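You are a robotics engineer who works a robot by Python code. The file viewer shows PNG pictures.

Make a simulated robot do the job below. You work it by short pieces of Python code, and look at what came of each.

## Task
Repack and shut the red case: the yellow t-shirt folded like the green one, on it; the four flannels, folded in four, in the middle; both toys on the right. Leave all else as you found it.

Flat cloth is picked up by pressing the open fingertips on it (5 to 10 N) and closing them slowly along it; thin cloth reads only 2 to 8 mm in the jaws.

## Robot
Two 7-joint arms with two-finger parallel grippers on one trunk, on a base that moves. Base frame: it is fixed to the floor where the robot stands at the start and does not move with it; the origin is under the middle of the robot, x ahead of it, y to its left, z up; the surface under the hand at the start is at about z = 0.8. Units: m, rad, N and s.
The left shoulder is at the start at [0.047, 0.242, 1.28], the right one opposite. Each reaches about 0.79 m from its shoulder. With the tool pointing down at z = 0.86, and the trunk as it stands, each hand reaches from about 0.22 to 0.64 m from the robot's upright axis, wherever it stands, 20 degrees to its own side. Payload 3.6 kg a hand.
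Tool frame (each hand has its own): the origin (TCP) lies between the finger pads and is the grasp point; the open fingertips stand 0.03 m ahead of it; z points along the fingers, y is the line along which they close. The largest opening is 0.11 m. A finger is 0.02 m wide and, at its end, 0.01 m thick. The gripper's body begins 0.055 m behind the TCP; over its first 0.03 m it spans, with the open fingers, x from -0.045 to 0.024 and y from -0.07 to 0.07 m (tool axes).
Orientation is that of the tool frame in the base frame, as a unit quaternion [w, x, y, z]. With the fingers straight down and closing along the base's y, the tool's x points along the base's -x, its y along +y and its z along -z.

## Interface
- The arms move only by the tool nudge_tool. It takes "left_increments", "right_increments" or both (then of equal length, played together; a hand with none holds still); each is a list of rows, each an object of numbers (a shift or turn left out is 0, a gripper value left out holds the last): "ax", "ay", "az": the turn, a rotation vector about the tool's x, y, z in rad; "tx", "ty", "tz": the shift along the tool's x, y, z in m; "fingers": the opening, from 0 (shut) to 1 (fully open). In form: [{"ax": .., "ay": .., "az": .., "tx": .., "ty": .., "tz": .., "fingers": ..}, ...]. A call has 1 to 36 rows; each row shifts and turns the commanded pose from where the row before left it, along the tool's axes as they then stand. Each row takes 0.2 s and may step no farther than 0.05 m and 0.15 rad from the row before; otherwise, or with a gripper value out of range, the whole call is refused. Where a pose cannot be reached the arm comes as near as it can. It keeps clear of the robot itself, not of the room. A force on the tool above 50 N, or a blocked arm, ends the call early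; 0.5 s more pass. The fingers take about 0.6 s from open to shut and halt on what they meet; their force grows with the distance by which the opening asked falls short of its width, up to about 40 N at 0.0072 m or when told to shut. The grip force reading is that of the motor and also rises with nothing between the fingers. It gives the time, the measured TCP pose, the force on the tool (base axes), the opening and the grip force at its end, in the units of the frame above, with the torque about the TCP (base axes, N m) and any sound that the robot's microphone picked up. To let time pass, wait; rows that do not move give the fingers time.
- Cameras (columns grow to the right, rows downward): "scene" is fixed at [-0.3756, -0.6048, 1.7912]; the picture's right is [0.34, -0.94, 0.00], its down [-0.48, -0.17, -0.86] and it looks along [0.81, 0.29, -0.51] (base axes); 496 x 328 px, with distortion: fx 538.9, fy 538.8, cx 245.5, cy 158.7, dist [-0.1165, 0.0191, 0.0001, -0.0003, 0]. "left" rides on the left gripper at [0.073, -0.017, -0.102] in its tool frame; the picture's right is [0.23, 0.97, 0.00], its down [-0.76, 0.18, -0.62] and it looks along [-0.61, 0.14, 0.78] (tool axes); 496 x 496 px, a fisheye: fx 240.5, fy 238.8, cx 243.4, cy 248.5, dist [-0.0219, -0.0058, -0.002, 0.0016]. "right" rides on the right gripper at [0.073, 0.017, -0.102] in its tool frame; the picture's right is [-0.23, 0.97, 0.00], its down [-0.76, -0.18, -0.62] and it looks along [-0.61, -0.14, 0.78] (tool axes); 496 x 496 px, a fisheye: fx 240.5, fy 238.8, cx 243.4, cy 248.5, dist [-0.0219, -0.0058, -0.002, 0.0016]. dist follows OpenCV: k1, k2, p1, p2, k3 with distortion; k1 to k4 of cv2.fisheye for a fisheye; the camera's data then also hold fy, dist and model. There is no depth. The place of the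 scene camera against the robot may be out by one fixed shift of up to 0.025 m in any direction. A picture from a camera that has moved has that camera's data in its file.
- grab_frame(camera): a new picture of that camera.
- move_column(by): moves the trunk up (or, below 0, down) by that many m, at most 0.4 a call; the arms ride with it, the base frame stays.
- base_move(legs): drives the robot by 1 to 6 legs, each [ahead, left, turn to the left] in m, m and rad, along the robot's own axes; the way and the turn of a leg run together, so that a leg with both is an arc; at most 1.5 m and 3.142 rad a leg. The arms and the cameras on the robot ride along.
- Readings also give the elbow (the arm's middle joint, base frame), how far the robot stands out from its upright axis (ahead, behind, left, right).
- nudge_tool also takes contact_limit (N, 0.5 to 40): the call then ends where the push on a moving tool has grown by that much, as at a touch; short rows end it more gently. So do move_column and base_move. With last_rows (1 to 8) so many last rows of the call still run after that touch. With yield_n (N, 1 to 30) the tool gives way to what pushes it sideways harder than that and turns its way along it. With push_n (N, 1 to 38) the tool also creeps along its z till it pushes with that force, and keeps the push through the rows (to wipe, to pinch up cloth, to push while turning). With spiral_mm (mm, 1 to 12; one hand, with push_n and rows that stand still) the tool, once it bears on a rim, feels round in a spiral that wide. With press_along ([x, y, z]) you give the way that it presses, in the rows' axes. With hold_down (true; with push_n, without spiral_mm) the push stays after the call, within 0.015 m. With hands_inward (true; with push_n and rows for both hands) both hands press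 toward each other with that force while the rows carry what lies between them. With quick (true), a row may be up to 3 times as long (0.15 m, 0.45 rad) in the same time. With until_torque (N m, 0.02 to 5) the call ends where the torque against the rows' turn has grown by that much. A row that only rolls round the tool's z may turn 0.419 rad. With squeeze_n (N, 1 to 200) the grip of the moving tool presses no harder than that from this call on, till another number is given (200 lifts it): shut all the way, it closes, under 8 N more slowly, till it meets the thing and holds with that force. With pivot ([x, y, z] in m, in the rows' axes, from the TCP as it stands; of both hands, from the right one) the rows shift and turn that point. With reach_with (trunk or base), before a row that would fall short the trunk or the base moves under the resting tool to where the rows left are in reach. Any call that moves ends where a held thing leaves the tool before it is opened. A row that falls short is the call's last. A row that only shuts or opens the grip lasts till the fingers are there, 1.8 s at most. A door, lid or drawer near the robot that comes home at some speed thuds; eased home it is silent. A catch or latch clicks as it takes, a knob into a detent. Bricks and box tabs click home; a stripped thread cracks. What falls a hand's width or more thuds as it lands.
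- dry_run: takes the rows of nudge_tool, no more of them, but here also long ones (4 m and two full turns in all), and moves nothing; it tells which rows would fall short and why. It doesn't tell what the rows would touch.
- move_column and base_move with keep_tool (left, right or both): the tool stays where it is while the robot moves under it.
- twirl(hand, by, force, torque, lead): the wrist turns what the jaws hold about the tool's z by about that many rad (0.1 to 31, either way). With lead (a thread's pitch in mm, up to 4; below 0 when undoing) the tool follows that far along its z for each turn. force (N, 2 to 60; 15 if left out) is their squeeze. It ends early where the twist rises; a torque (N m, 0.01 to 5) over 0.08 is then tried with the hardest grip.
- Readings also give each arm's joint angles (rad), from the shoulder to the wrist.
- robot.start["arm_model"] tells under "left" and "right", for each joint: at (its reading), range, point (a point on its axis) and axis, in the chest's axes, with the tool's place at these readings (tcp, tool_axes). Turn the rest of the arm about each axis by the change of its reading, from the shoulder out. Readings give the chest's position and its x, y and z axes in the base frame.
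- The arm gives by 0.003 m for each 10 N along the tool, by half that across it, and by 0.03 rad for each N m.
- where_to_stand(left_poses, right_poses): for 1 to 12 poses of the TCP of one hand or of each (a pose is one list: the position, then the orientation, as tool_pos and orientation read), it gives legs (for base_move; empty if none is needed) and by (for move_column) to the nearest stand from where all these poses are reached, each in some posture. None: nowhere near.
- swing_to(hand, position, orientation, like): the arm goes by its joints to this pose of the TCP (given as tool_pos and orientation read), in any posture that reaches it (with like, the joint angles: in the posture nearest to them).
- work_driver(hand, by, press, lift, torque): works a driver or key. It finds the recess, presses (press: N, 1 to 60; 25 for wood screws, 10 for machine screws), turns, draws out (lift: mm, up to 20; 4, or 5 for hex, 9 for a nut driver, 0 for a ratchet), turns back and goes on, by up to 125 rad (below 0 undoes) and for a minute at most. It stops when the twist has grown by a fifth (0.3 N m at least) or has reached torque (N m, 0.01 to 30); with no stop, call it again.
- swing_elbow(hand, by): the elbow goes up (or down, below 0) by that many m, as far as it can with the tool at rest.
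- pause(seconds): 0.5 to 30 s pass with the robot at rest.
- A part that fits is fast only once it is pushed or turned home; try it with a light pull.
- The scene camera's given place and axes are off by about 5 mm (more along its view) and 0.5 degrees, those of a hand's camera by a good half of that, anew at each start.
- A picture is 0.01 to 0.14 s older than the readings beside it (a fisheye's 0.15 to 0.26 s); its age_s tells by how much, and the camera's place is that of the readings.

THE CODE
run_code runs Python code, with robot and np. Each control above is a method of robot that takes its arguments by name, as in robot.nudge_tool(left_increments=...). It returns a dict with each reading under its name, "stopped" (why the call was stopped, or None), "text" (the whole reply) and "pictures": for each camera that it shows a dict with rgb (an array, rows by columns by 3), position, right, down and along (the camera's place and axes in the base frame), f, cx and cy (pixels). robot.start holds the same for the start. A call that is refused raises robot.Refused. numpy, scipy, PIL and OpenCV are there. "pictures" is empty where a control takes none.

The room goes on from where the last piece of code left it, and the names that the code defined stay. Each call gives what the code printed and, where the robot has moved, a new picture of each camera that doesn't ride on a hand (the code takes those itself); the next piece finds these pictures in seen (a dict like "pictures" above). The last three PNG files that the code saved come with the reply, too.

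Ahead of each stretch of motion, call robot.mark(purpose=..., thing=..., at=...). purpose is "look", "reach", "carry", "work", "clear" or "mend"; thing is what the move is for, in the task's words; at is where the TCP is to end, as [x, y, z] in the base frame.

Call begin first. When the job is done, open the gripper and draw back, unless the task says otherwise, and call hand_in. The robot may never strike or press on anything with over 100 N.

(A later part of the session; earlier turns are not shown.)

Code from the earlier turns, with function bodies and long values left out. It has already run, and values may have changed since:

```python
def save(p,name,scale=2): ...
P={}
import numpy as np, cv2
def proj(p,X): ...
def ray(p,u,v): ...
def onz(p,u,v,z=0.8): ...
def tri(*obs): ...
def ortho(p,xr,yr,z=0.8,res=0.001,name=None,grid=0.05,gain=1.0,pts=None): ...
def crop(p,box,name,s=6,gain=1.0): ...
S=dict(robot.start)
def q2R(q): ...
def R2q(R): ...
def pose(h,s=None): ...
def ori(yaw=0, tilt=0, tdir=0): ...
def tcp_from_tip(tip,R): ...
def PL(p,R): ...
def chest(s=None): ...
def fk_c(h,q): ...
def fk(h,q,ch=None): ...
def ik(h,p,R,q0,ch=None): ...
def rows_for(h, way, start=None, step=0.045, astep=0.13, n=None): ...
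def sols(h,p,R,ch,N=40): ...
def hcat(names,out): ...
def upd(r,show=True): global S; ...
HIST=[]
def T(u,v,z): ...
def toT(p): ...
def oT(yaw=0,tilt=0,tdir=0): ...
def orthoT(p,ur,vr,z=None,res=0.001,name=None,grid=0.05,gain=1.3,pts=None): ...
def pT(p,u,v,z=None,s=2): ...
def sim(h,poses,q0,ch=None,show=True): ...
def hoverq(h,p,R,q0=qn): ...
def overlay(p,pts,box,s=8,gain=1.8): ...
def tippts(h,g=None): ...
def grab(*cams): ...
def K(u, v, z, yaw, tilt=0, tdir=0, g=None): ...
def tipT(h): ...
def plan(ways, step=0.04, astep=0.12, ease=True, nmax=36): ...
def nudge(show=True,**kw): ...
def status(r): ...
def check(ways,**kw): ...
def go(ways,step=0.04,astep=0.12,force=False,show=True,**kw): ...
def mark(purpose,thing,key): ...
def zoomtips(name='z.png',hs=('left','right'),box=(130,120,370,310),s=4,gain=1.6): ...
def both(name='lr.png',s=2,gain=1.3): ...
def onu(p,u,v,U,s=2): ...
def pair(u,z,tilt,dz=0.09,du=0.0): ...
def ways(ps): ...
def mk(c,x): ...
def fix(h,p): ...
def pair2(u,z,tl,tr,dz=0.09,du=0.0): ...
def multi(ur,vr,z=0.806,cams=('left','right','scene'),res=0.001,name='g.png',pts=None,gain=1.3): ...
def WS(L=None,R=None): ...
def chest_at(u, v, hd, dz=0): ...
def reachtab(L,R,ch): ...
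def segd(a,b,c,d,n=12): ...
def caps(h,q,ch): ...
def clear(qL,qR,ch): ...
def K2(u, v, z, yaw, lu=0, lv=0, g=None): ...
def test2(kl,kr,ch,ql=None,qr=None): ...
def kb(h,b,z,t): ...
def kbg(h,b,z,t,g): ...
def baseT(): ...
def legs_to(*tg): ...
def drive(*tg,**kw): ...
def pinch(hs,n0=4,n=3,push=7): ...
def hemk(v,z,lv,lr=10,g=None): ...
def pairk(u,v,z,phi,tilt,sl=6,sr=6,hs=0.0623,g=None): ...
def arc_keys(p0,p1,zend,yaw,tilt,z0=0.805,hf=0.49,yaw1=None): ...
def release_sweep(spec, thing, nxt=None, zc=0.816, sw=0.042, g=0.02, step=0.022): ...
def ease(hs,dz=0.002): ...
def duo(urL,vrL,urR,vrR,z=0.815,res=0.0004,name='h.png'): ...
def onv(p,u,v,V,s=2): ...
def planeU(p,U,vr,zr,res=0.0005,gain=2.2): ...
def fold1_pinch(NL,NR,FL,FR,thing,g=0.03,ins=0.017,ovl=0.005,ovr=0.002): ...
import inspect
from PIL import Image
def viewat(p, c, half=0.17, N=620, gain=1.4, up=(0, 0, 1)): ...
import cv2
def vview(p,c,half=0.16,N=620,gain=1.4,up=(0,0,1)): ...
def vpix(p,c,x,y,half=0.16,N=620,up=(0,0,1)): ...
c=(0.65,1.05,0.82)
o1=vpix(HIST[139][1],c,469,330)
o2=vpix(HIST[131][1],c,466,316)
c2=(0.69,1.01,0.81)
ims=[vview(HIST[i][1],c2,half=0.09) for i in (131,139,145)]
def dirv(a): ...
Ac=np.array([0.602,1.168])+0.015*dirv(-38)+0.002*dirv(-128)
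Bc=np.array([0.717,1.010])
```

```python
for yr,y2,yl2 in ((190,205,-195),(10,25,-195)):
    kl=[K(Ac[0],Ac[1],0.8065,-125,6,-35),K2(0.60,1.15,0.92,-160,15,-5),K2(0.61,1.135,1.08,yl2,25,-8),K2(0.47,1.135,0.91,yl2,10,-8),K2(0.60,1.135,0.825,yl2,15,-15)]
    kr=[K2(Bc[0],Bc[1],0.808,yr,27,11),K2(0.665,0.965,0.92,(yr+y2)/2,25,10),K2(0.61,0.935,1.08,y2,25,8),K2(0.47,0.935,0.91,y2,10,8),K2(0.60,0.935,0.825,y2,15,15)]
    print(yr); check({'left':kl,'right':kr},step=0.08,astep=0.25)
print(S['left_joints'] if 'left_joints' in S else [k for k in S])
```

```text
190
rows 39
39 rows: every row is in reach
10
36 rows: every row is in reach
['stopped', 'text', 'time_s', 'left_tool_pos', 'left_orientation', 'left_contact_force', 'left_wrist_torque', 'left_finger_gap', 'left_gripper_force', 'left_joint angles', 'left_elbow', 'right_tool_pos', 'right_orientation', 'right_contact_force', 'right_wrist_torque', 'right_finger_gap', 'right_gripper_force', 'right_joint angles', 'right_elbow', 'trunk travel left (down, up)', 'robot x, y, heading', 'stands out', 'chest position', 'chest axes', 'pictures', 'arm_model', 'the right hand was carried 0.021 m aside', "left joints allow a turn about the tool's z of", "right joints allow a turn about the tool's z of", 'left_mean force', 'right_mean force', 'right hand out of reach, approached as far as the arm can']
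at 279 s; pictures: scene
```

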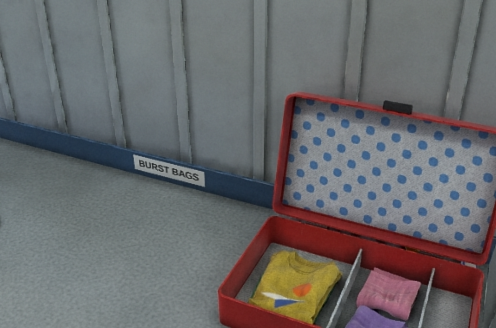

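```python
kl=[K(Ac[0]-0.004,Ac[1]+0.003,0.865,-125,6,-35,g=0.034)]
kr=[K2(Bc[0]-0.022,Bc[1]-0.010,0.865,190,27,11,g=0.032)]
mark('reach','white flannel',K(Ac[0],Ac[1],0.8065,-125,6,-35))
go({'left':kl,'right':kr})
grab('left','right'); both()
duo((0.55,0.70),(1.08,1.21),(0.65,0.78),(0.94,1.09),z=0.808,res=0.00025)
```

```text
t 282.7 stopped: None
  left tip [0.6085 1.1598 0.8658] F [0.0, 0.2, 0.4] gap 0.0327 0.0 q [1.81, 0.48, -1.5, 1.25, 2.09, -1.84, -0.83]
  right tip [0.6953 1.0005 0.8646] F [0.1, -0.1, -0.2] gap 0.0303 0.0 q [1.76, 0.03, -1.49, 0.87, 1.61, -1.34, -2.06]
  ["left joints allow a turn about the tool's z of: [2.269, -4.363]", "right joints allow a turn about the tool's z of: [5.061, -0.873]"]
at 283 s; pictures: scene, lr.png, h.png
```

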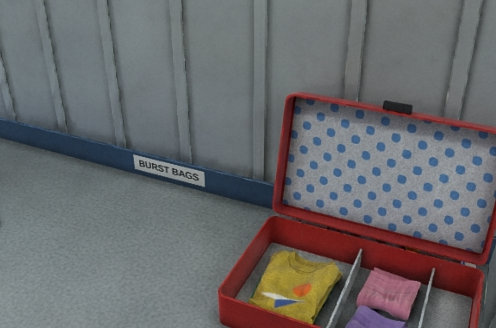

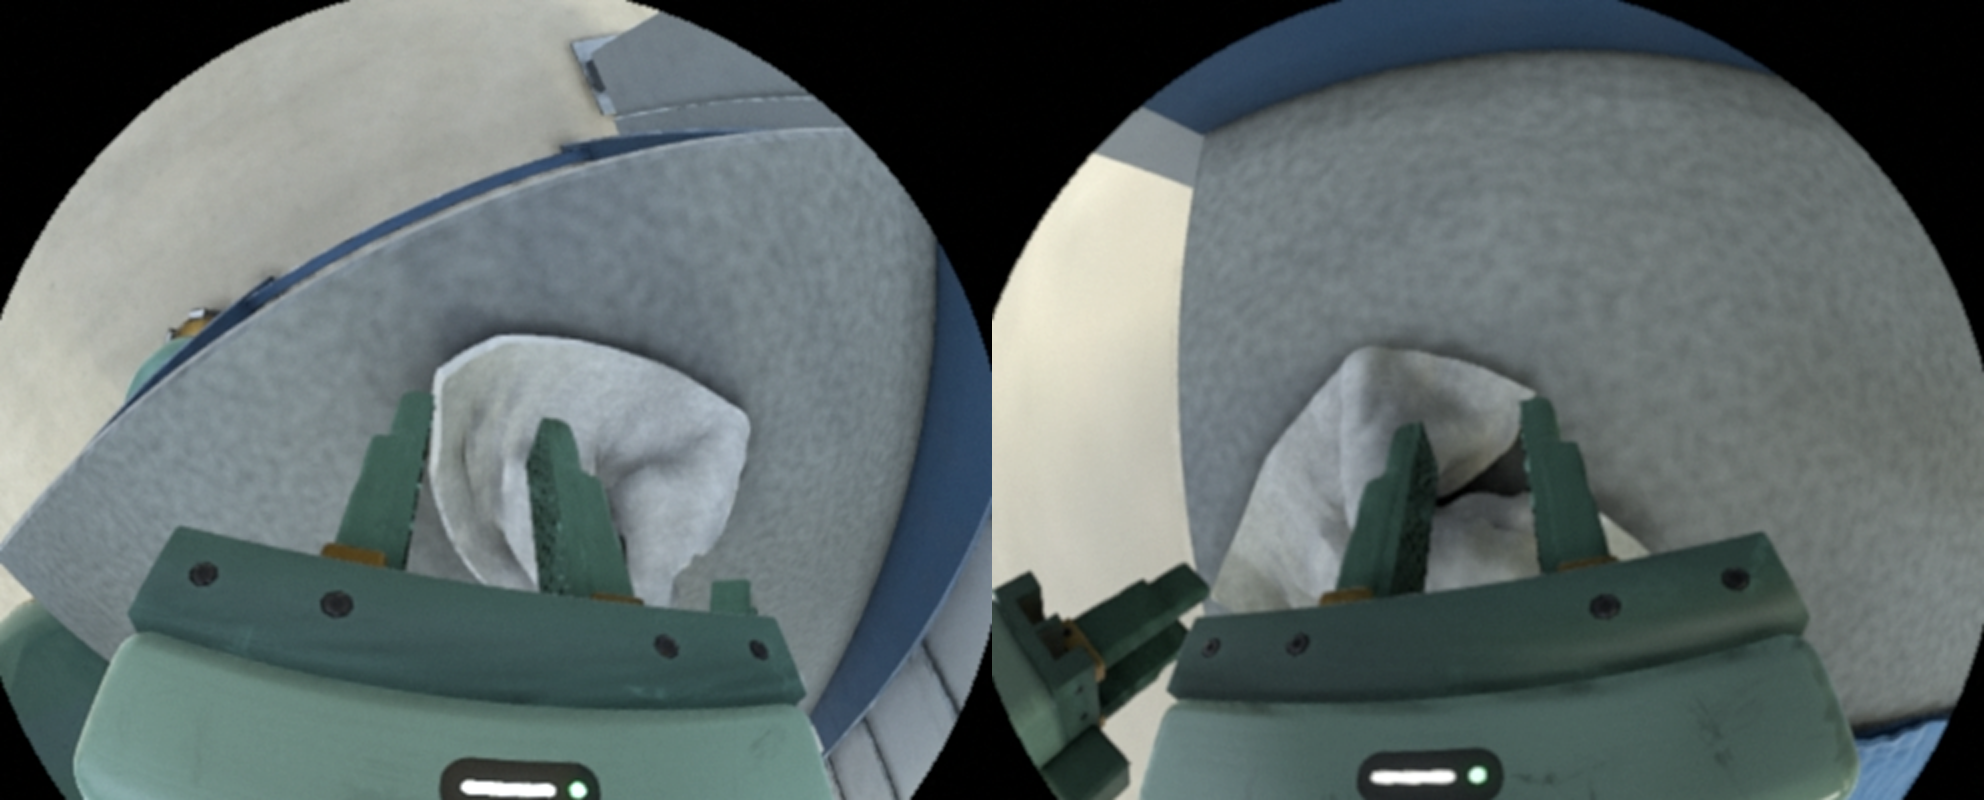

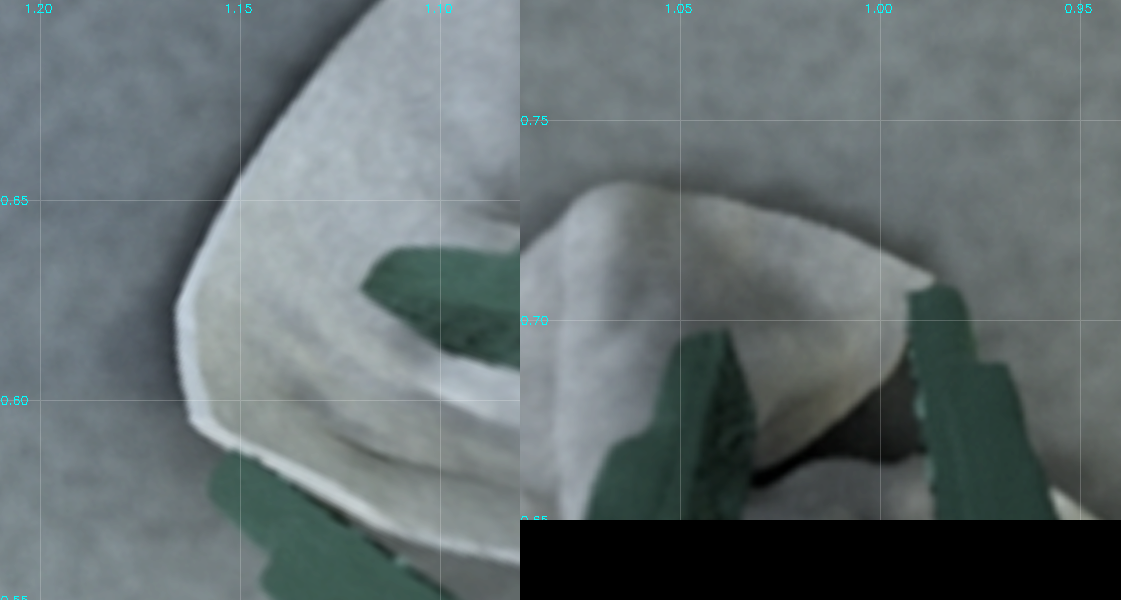

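```python
crop(P['left'],(200,150,290,240),'c1.png',s=9,gain=1.3)
crop(P['right'],(200,160,290,260),'c2.png',s=9,gain=1.3)
def tT(*o):
    r=tri(*o)
    return r
print(tT((HIST[144][1],217.1,92.9),(P['left'],218.5,186)))
print(tT(o1,o2,(P['right'],271.5,196)))
```

```text
(array([0.68846953, 1.11934874, 0.83116407]), [np.float64(0.001289162002060187), np.float64(0.0012891620020600777)])
(array([0.78473895, 0.93082566, 0.80844363]), [np.float64(0.002680526321209225), np.float64(0.0016054654060498948), np.float64(0.002929847860869)])
at 283 s; pictures: c1.png, c2.png
```

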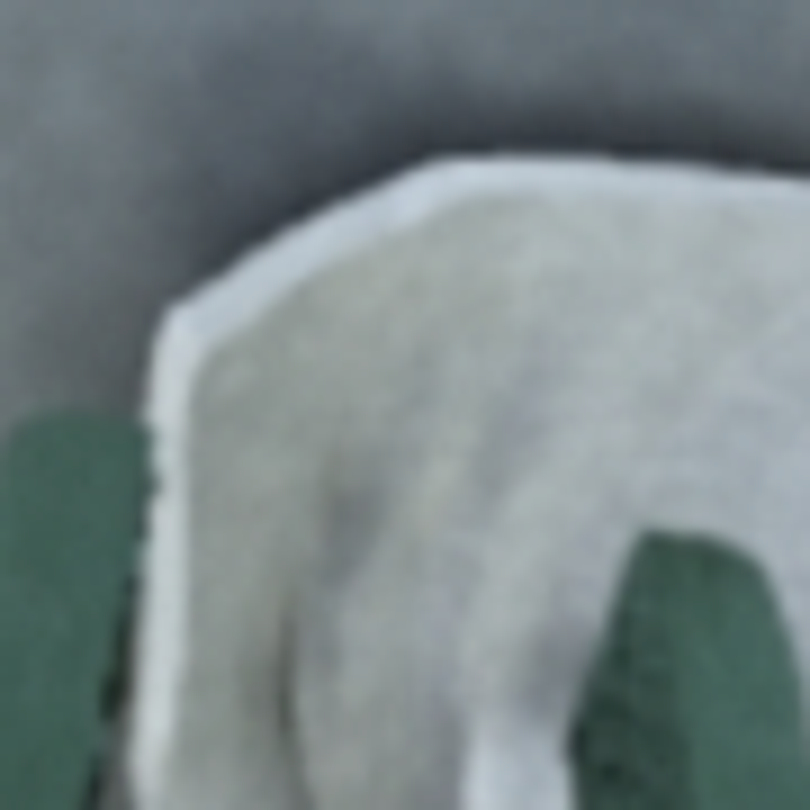

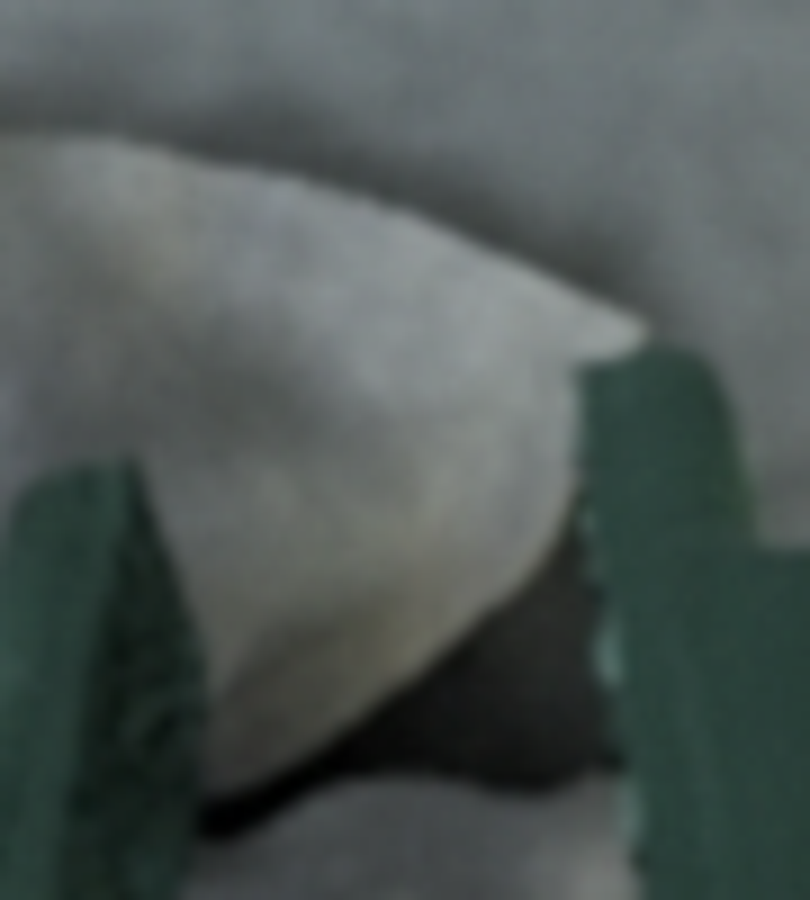

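```python
def triT(*o):
    X,e=tri(*o); return np.round(toT(X),4),np.round(e,4)
print('A',triT((HIST[144][1],217.1,92.9),(P['left'],200+170/9,150+320/9)))
print('A2',triT((HIST[144][1],160+520/7,80+125/7),(P['left'],200+450/9,150+170/9)))
print('B',triT(o1,o2,(P['right'],200+645/9,160+330/9)), pT(P['right'],200+645/9,160+330/9,0.806,s=1))
print('near edge', triT((HIST[144][1],160+170/7,80+370/7),(P['left'],200+150/9,150+780/9)))
print(toT(P['left']['position']),toT(P['right']['position']))
```

```text
A (array([0.5993, 1.1695, 0.8303]), array([0.0012, 0.0012]))
A2 (array([0.6232, 1.1644, 0.8067]), array([0.0011, 0.0011]))
B (array([0.7092, 0.9889, 0.8092]), array([0.0027, 0.0016, 0.0029])) [0.71007152 0.98637712 0.806     ]
near edge (array([0.5739, 1.1215, 0.8213]), array([0.0004, 0.0004]))
[0.62751427 1.23868301 0.99541876] [0.70837135 0.96897038 1.01739038]
at 283 s; pictures: none, as the robot has not moved
```

```python
kl=[K(0.6075,1.160,0.835,-125,6,-35,g=0.036),K(0.608,1.160,0.811,-125,6,-35,g=0.036)]
kr=[K2(0.701,1.001,0.832,190,27,11,g=0.032),K2(0.712,1.005,0.809,190,27,11,g=0.032)]
go({'left':kl,'right':kr},step=0.02)
robot.mark(purpose='work',thing='white flannel',at=list(map(float,S['right_tool_pos'])))
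nudge(left_increments=[{'fingers':0.2},{'fingers':0.1},{'fingers':0.0}],show=False)
pinch(['right'],n0=3,n=4,push=6)
grab('left','right'); zoomtips()
```

```text
t 283.9 stopped: None
  left tip [0.6085 1.1603 0.8105] F [-0.1, 0.2, 0.4] gap 0.0357 0.0 q [1.7, 0.48, -1.49, 1.23, 1.97, -1.73, -0.89]
  right tip [0.7114 1.0049 0.8092] F [0.0, -0.1, -0.2] gap 0.0303 0.1 q [1.67, -0.09, -1.48, 0.61, 1.55, -1.21, -2.24]
  ["left joints allow a turn about the tool's z of: [2.094, -4.363]", "right joints allow a turn about the tool's z of: [5.236, -0.698]"]
t 287.7 stopped: None
  left tip [0.6073 1.1597 0.8106] F [0.2, 0.3, 0.6] gap 0.0009 40.1 q [1.7, 0.48, -1.49, 1.23, 1.98, -1.74, -0.89]
  right tip [0.7138 1.0063 0.8079] F [0.2, 1.0, 7.4] gap 0.0033 34.3 q [1.67, -0.12, -1.47, 0.55, 1.55, -1.19, -2.28]
  ["right joints allow a turn about the tool's z of: [5.236, -0.698]"]
at 288 s; pictures: scene, z.png
```

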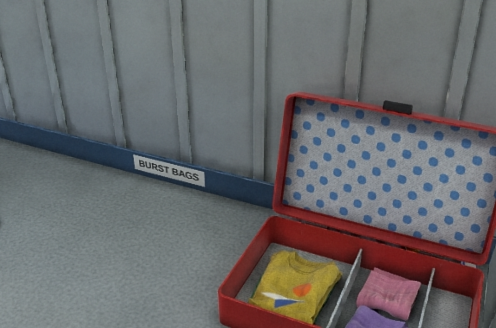

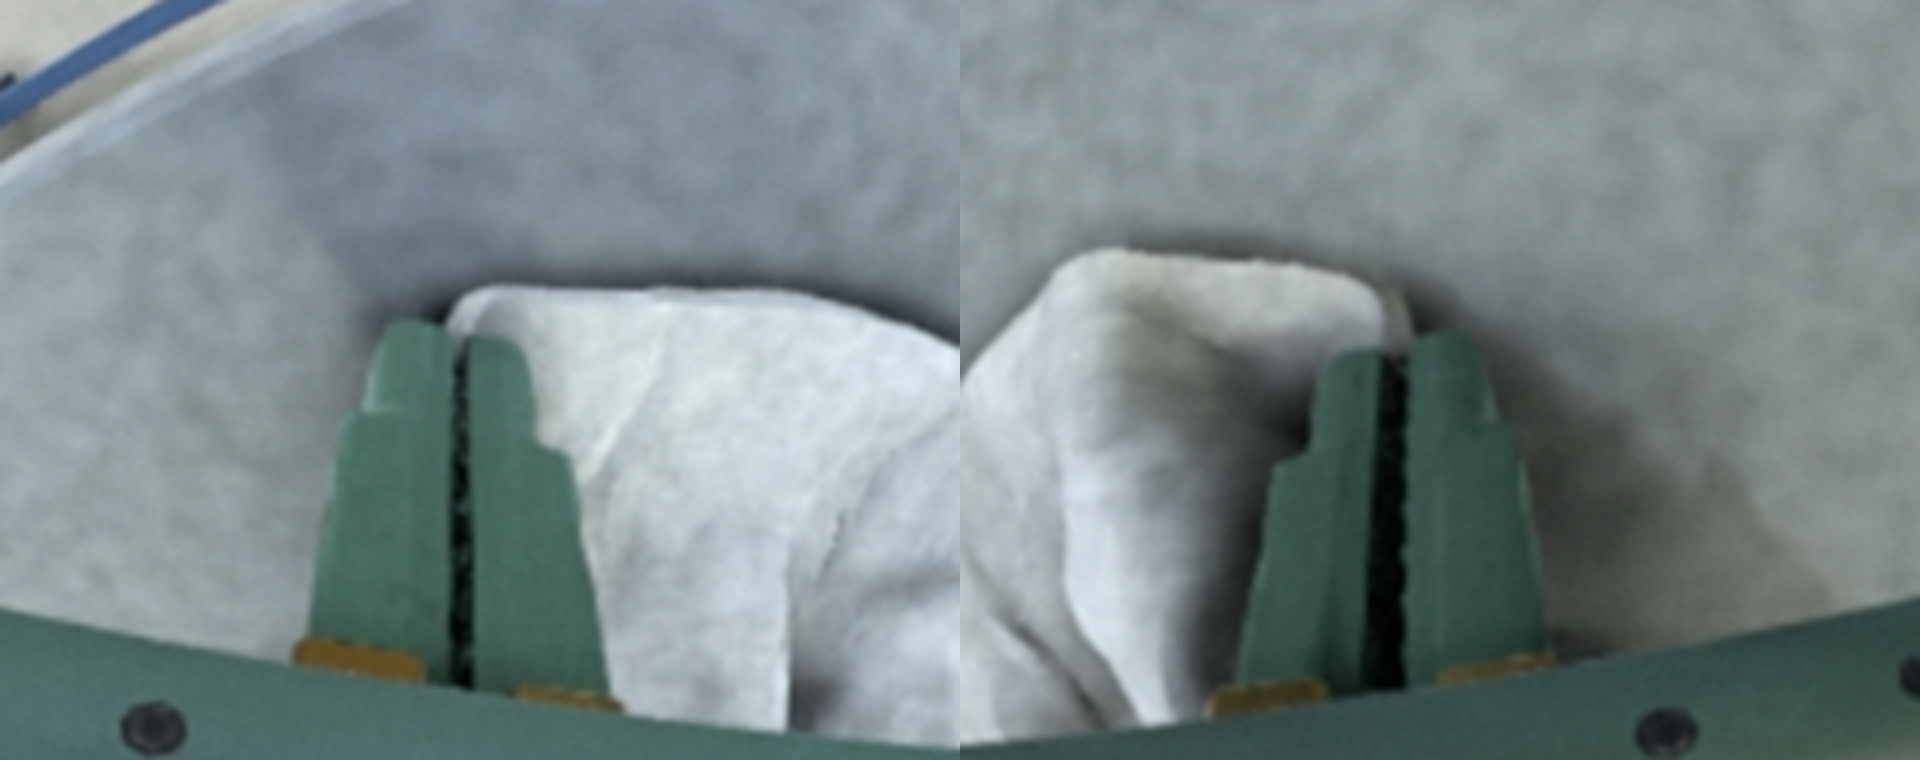

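```python
kl=[K2(0.606,1.158,0.84,-130,8,-5),K2(0.60,1.15,0.93,-160,15,-8),K2(0.615,1.137,1.075,-195,25,-10)]
kr=[K2(0.702,1.0,0.84,190,27,11),K2(0.665,0.968,0.93,197,25,11),K2(0.615,0.937,1.075,205,25,10)]
mark('work','white flannel',kr[-1])
go({'left':kl,'right':kr},step=0.03)
robot.pause(seconds=0.5) if False else None
grab('left','right'); both()
```

```text
t 289.0 stopped: stopped in row 5 (left hand): the held thing left the tool; the commanded pose is now the measured one
  left tip [0.6028 1.1544 0.8863] F [0.0, 0.5, 0.2] gap 0.0 31.2 q [1.8, 0.57, -1.44, 1.44, 1.98, -1.77, -1.11]
  right tip [0.6828 0.9828 0.8834] F [0.2, -0.1, -0.5] gap 0.0033 33.7 q [1.78, 0.12, -1.44, 1.0, 1.64, -1.44, -2.06]
  ["left joints allow a turn about the tool's z of: [1.92, -4.538]", "right joints allow a turn about the tool's z of: [5.061, -0.873]", 'stopped in row 5 (left hand): the held thing left the tool; the commanded pose is now the measured one']
at 289 s; pictures: scene, lr.png
```

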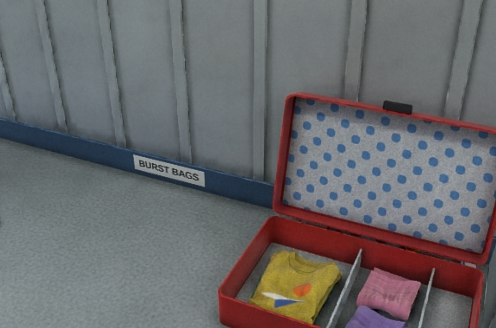

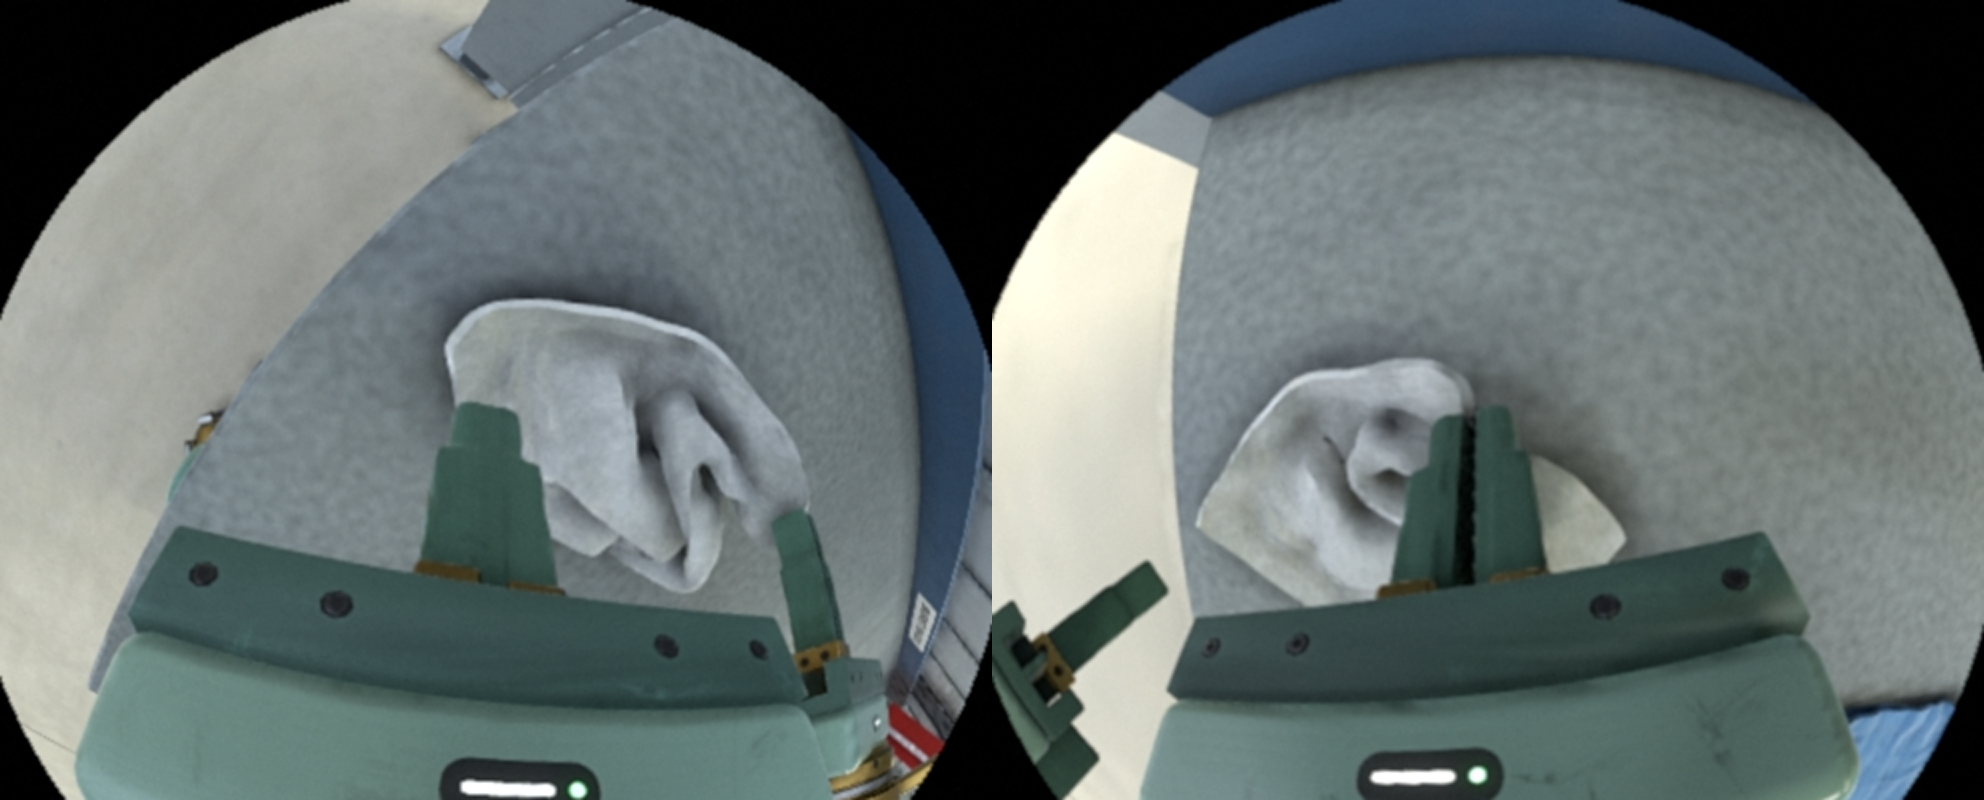

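```python
crop(P['left'],(205,135,325,235),'c1.png',s=8,gain=1.3)
crop(P['right'],(85,170,205,310),'c2.png',s=8,gain=1.3)
print('A',triT((P['left'],224,176),(P['right'],103.5,261.5)))
def epi(pa,xa,ya,pb,zs):
    out=[]
    for z in zs:
        X=pT(pa,xa,ya,z,s=1); out.append((z,np.round(X[:2],4),np.round(np.asarray(proj(pb,np.array(T(*X))[None])).ravel(),1)))
    return out
for xy in ((224,176),(238,156),(260,149),(300,153),(345,164)):
    print(xy); [print('  ',e) for e in epi(P['left'],*xy,P['right'],(0.805,0.815,0.825,0.835,0.845))]
```

```text
A (array([0.6124, 1.1627, 0.8228]), array([0.0058, 0.0058]))
(224, 176)
   (0.805, array([0.6047, 1.1555]), array([117.4, 268.8]))
   (0.815, array([0.6058, 1.1587]), array([110.8, 269.9]))
   (0.825, array([0.6069, 1.162 ]), array([104., 271.]))
   (0.835, array([0.608 , 1.1652]), array([ 96.9, 272.2]))
   (0.845, array([0.6091, 1.1685]), array([ 89.7, 273.4]))
(238, 156)
   (0.805, array([0.6273, 1.1601]), array([113.2, 251.4]))
   (0.815, array([0.6273, 1.1631]), array([106.6, 252.9]))
   (0.825, array([0.6274, 1.1662]), array([ 99.8, 254.6]))
   (0.835, array([0.6274, 1.1692]), array([ 92.9, 256.2]))
   (0.845, array([0.6275, 1.1722]), array([ 85.7, 258. ]))
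(260, 149)
   (0.805, array([0.6466, 1.1505]), array([117.8, 236.8]))
   (0.815, array([0.6458, 1.1539]), array([110.8, 238.8]))
   (0.825, array([0.6449, 1.1574]), array([103.6, 240.9]))
   (0.835, array([0.6441, 1.1609]), array([ 96.2, 243. ]))
   (0.845, array([0.6432, 1.1644]), array([ 88.6, 245.3]))
(300, 153)
   (0.805, array([0.6741, 1.1195]), array([136.9, 214.9]))
   (0.815, array([0.672 , 1.1244]), array([128.6, 217.6]))
   (0.825, array([0.6698, 1.1293]), array([120.1, 220.4]))
   (0.835, array([0.6677, 1.1343]), array([111.3, 223.3]))
   (0.845, array([0.6655, 1.1392]), array([102.4, 226.5]))
(345, 164)
   (0.805, array([0.7089, 1.0733]), array([172.4, 183.6]))
   (0.815, array([0.7051, 1.0804]), array([162.1, 187. ]))
   (0.825, array([0.7014, 1.0875]), array([151.3, 190.7]))
   (0.835, array([0.6976, 1.0945]), array([140.2, 194.7]))
   (0.845, array([0.6938, 1.1016]), array([128.7, 198.9]))
at 289 s; pictures: c1.png, c2.png
```

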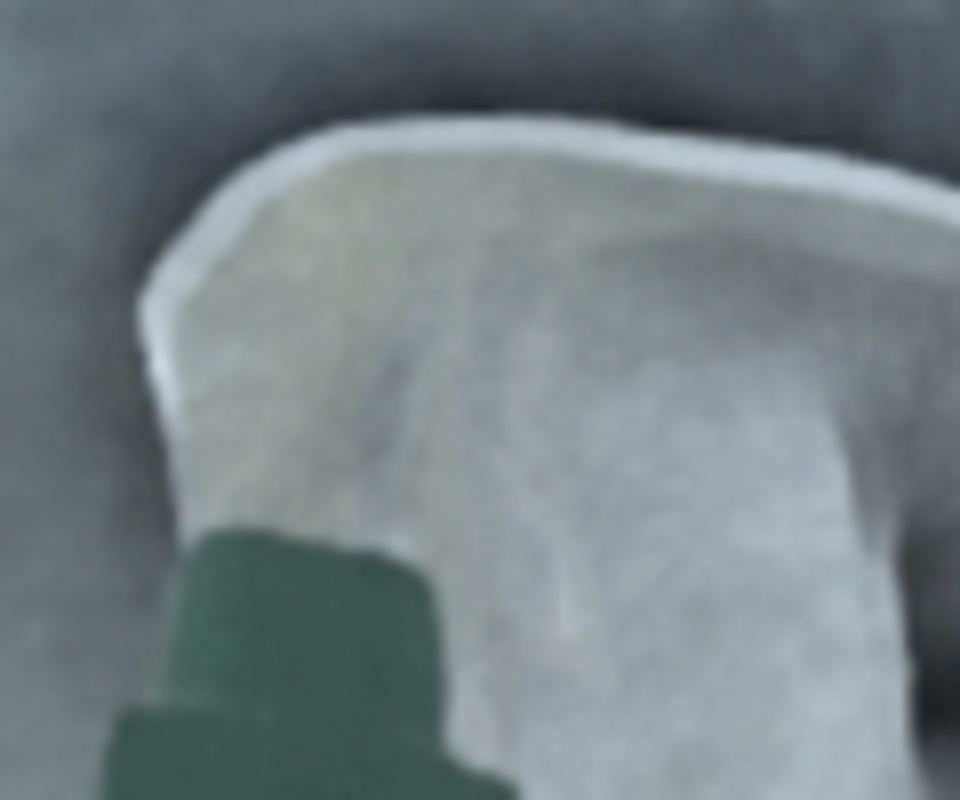

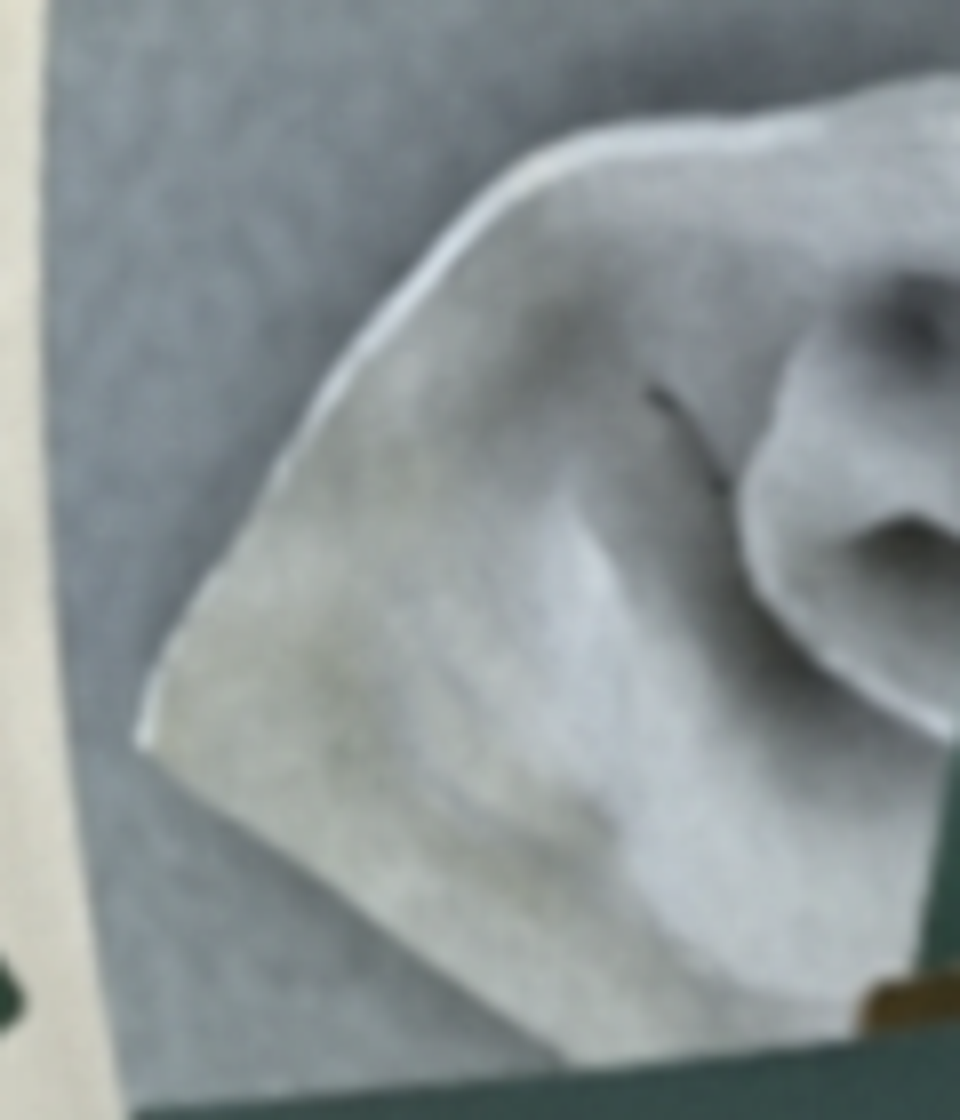

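```python
Ac=np.array([0.601,1.172])+0.026*dirv(-60)
a1=Ac+0.014*dirv(-60); a2=Ac+0.005*dirv(-60)
kl=[K(a1[0],a1[1],0.84,-148,4,-58,g=0.03),K(a2[0],a2[1],0.815,-150,2,-60,g=0.03),K(Ac[0],Ac[1],0.8065,-150,2,-60,g=0.03)]
mark('mend','white flannel',kl[-1])
go({'left':kl},step=0.016)
pinch(['left'],n0=3,n=4,push=6)
grab('left','right'); zoomtips(); both()
```

```text
t 291.0 stopped: None
  left tip [0.6142 1.1487 0.8076] F [0.6, -0.1, 3.0] gap 0.03 0.1 q [1.69, 0.37, -1.46, 1.07, 2.02, -1.84, -1.33]
  right tip [0.6824 0.9828 0.8837] F [0.1, 0.1, -0.3] gap 0.0033 33.8 q [1.78, 0.12, -1.45, 1.0, 1.64, -1.44, -2.06]
  ["left joints allow a turn about the tool's z of: [1.745, -4.712]"]
t 293.3 stopped: None
  left tip [0.6139 1.149  0.8074] F [-0.1, -0.7, 6.2] gap 0.0042 36.8 q [1.69, 0.37, -1.46, 1.07, 2.02, -1.84, -1.34]
  right tip [0.6821 0.9828 0.8836] F [0.1, 0.0, -0.2] gap 0.0033 33.7 q [1.78, 0.12, -1.45, 1.0, 1.64, -1.44, -2.06]
  ["left joints allow a turn about the tool's z of: [1.745, -4.712]"]
at 293 s; pictures: scene, z.png, lr.png
```

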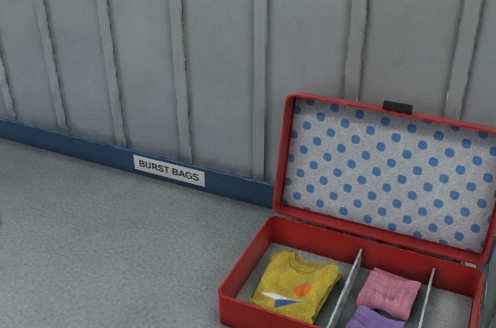

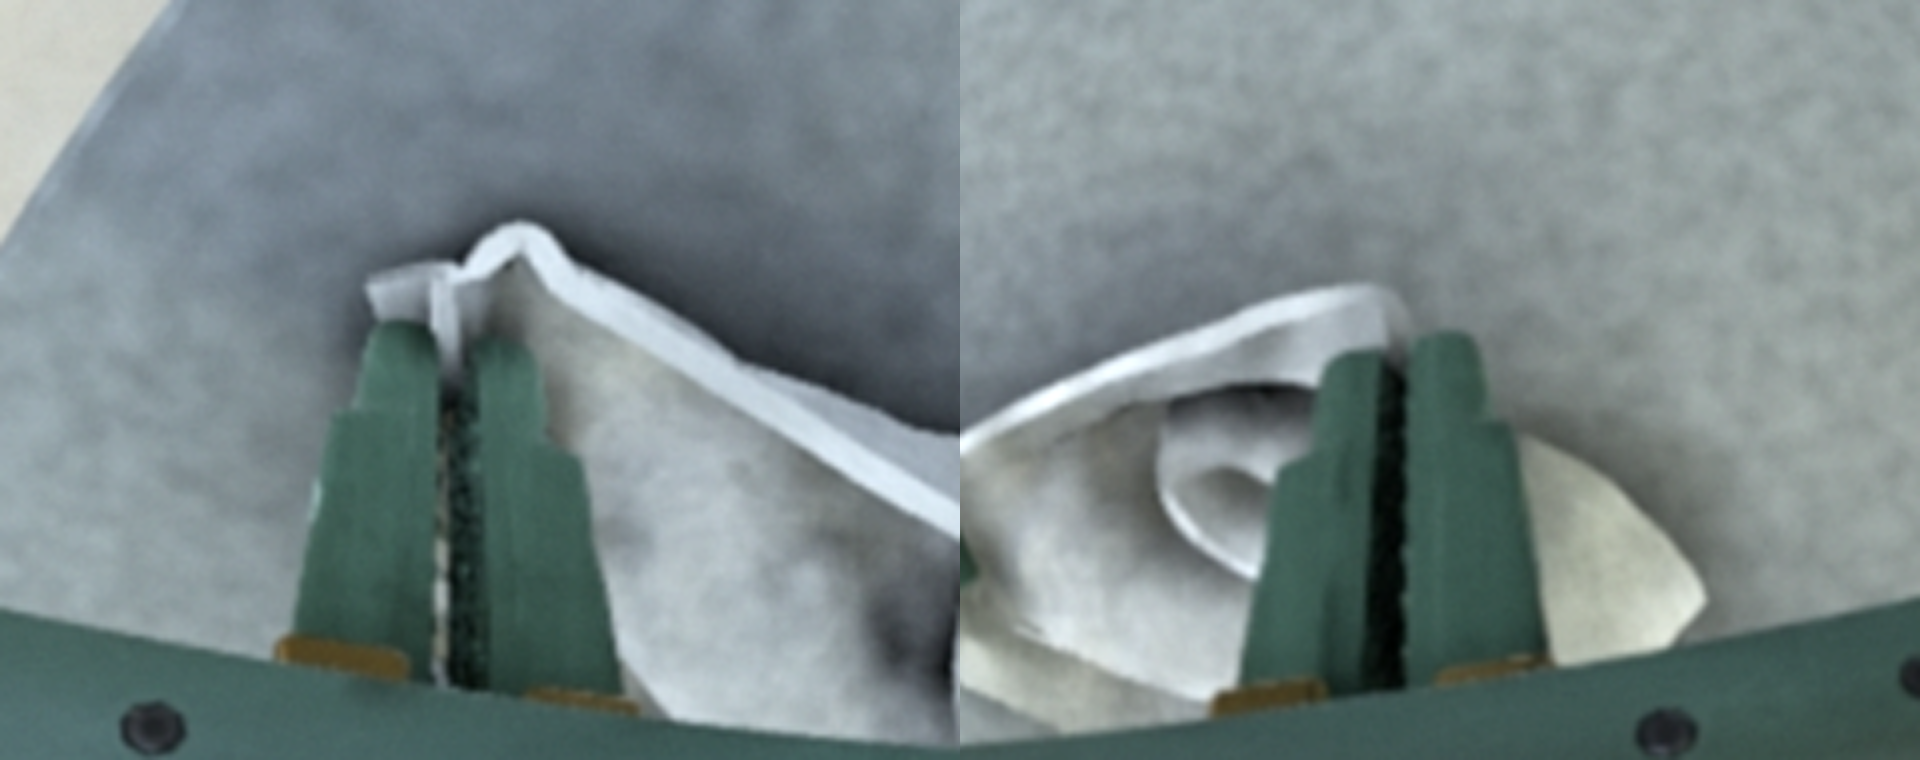

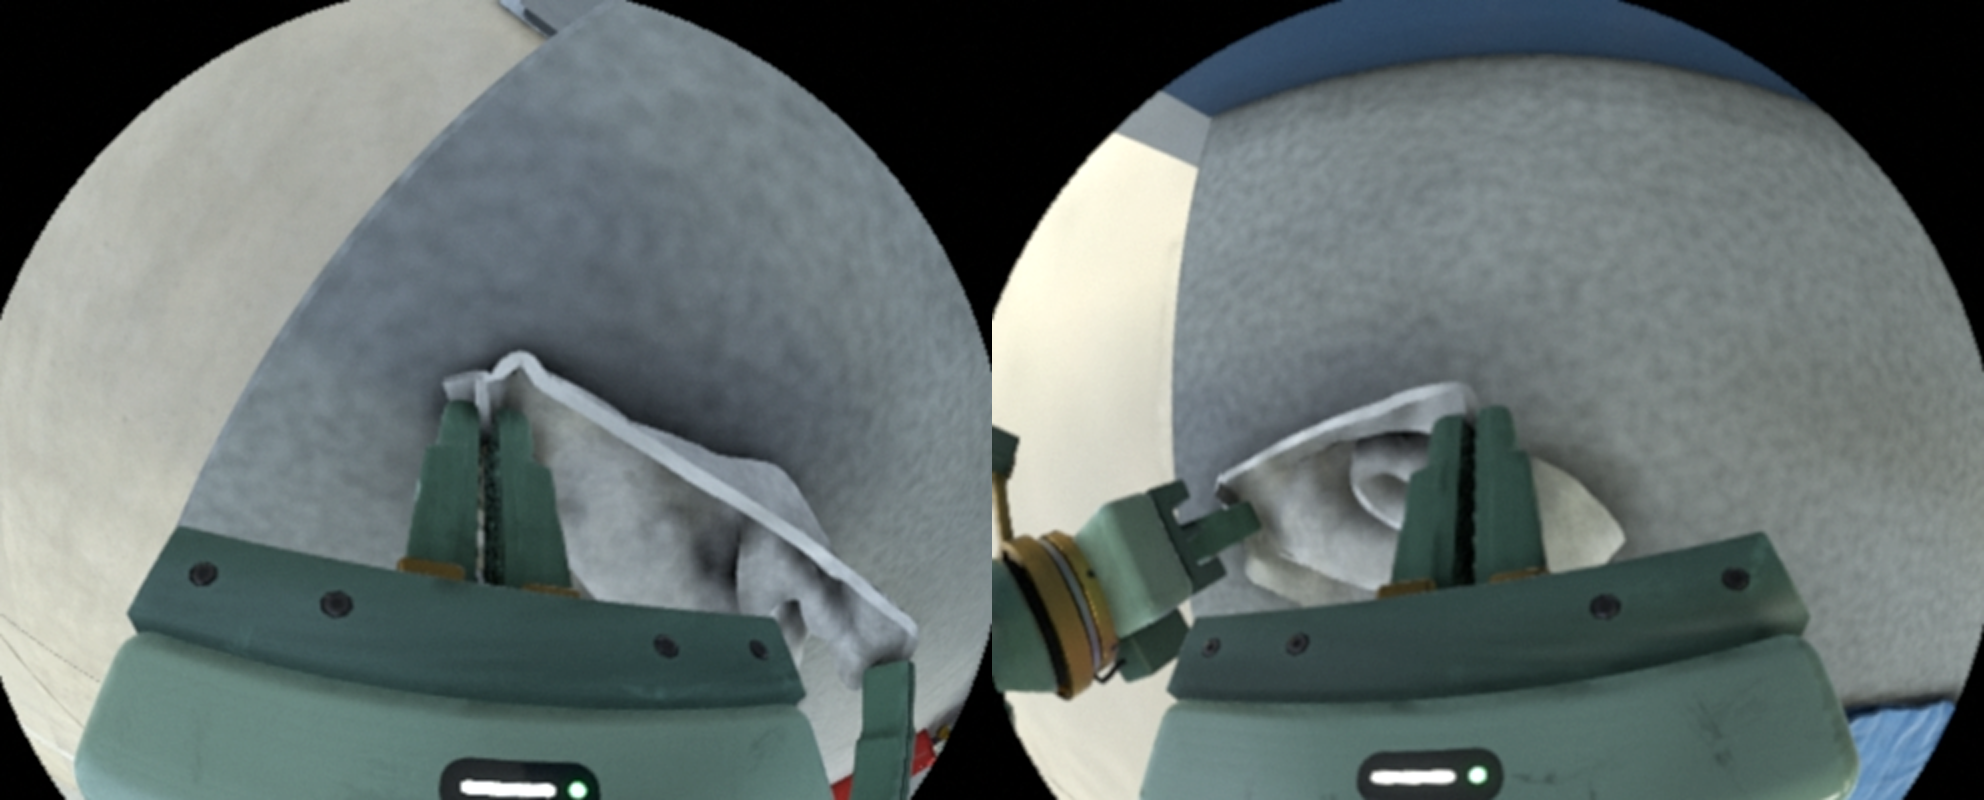

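```python
kl=[K2(0.612,1.150,0.85,-155,6,-5),K2(0.61,1.145,0.94,-175,15,-8),K2(0.615,1.132,1.07,-205,25,-10)]
kr=[K2(0.676,0.977,0.90,193,26,11),K2(0.655,0.962,0.955,198,25,11),K2(0.615,0.942,1.07,205,25,10)]
mark('work','white flannel',kr[-1])
go({'left':kl,'right':kr},step=0.03)
grab('left','right'); both()
```

```text
t 296.0 stopped: None
  left tip [0.6147 1.1316 1.0669] F [0.4, 0.3, 0.2] gap 0.0039 35.9 q [1.98, 0.5, -1.18, 1.42, 2.06, -2.04, -1.99]
  right tip [0.6156 0.942  1.0706] F [0.1, 0.2, -0.5] gap 0.0033 33.1 q [2.11, 0.28, -1.37, 1.26, 2.07, -1.88, -2.0]
  ["left joints allow a turn about the tool's z of: [1.396, -5.585]", "right joints allow a turn about the tool's z of: [5.585, -1.047]"]
at 298 s; pictures: scene, lr.png
```

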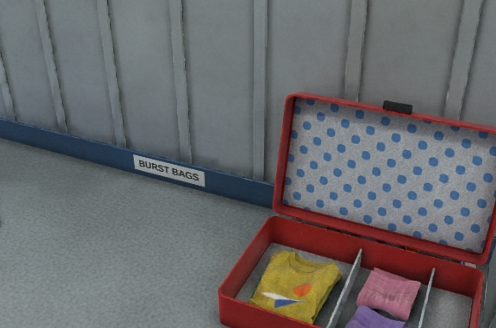

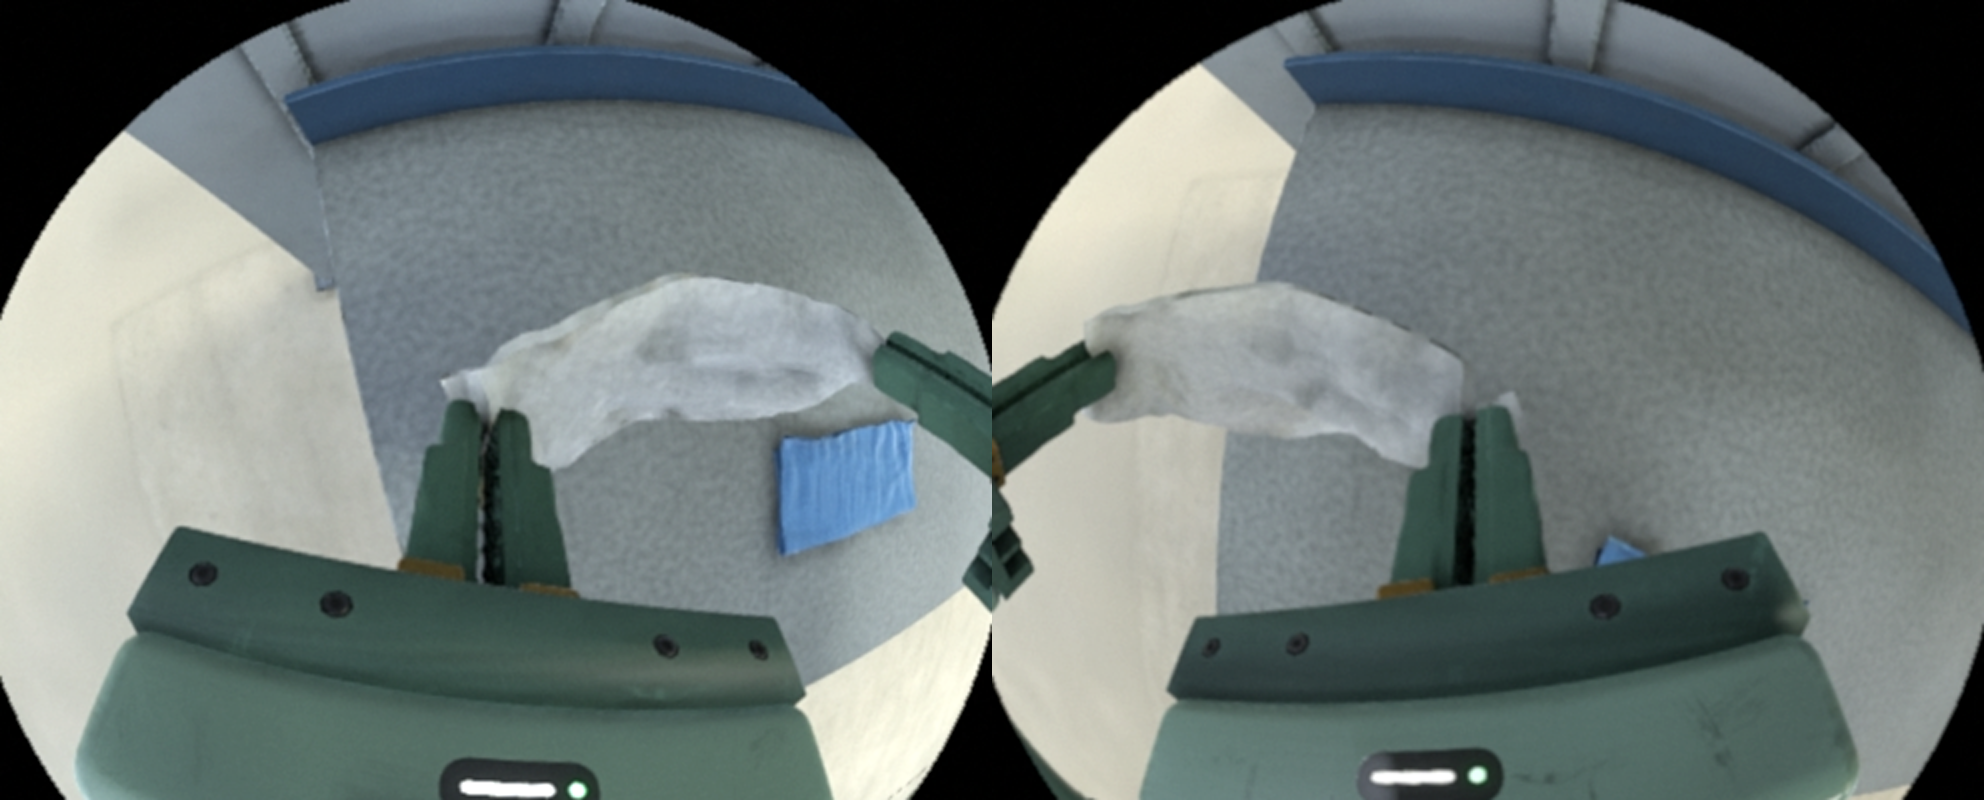

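```python
path=[(0.60,1.035,25),(0.555,0.99,24),(0.48,0.93,21),(0.415,0.885,18)]
kl=[K2(u,1.134,z,-207,t,-10) for u,z,t in path]
kr=[K2(u,0.940,z,207,t,10) for u,z,t in path]
mark('work','white flannel',kr[-1])
go({'left':kl,'right':kr},step=0.025)
grab('left','right'); both()
multi((0.35,0.70),(0.84,1.22),z=0.806,cams=('left','right'),res=0.0005)
```

```text
t 301.5 stopped: None
  left tip [0.4146 1.1351 0.8851] F [0.4, 0.4, 0.7] gap 0.0039 36.2 q [1.68, 0.86, -1.34, 2.36, 1.87, -1.85, -1.55]
  right tip [0.4156 0.9405 0.8836] F [0.3, 0.1, -0.2] gap 0.0033 33.3 q [1.88, 0.55, -1.57, 2.23, 1.81, -1.72, -1.4]
  ["left joints allow a turn about the tool's z of: [1.571, -4.538]", "right joints allow a turn about the tool's z of: [4.538, -1.745]"]
at 302 s; pictures: scene, lr.png, g.png
```

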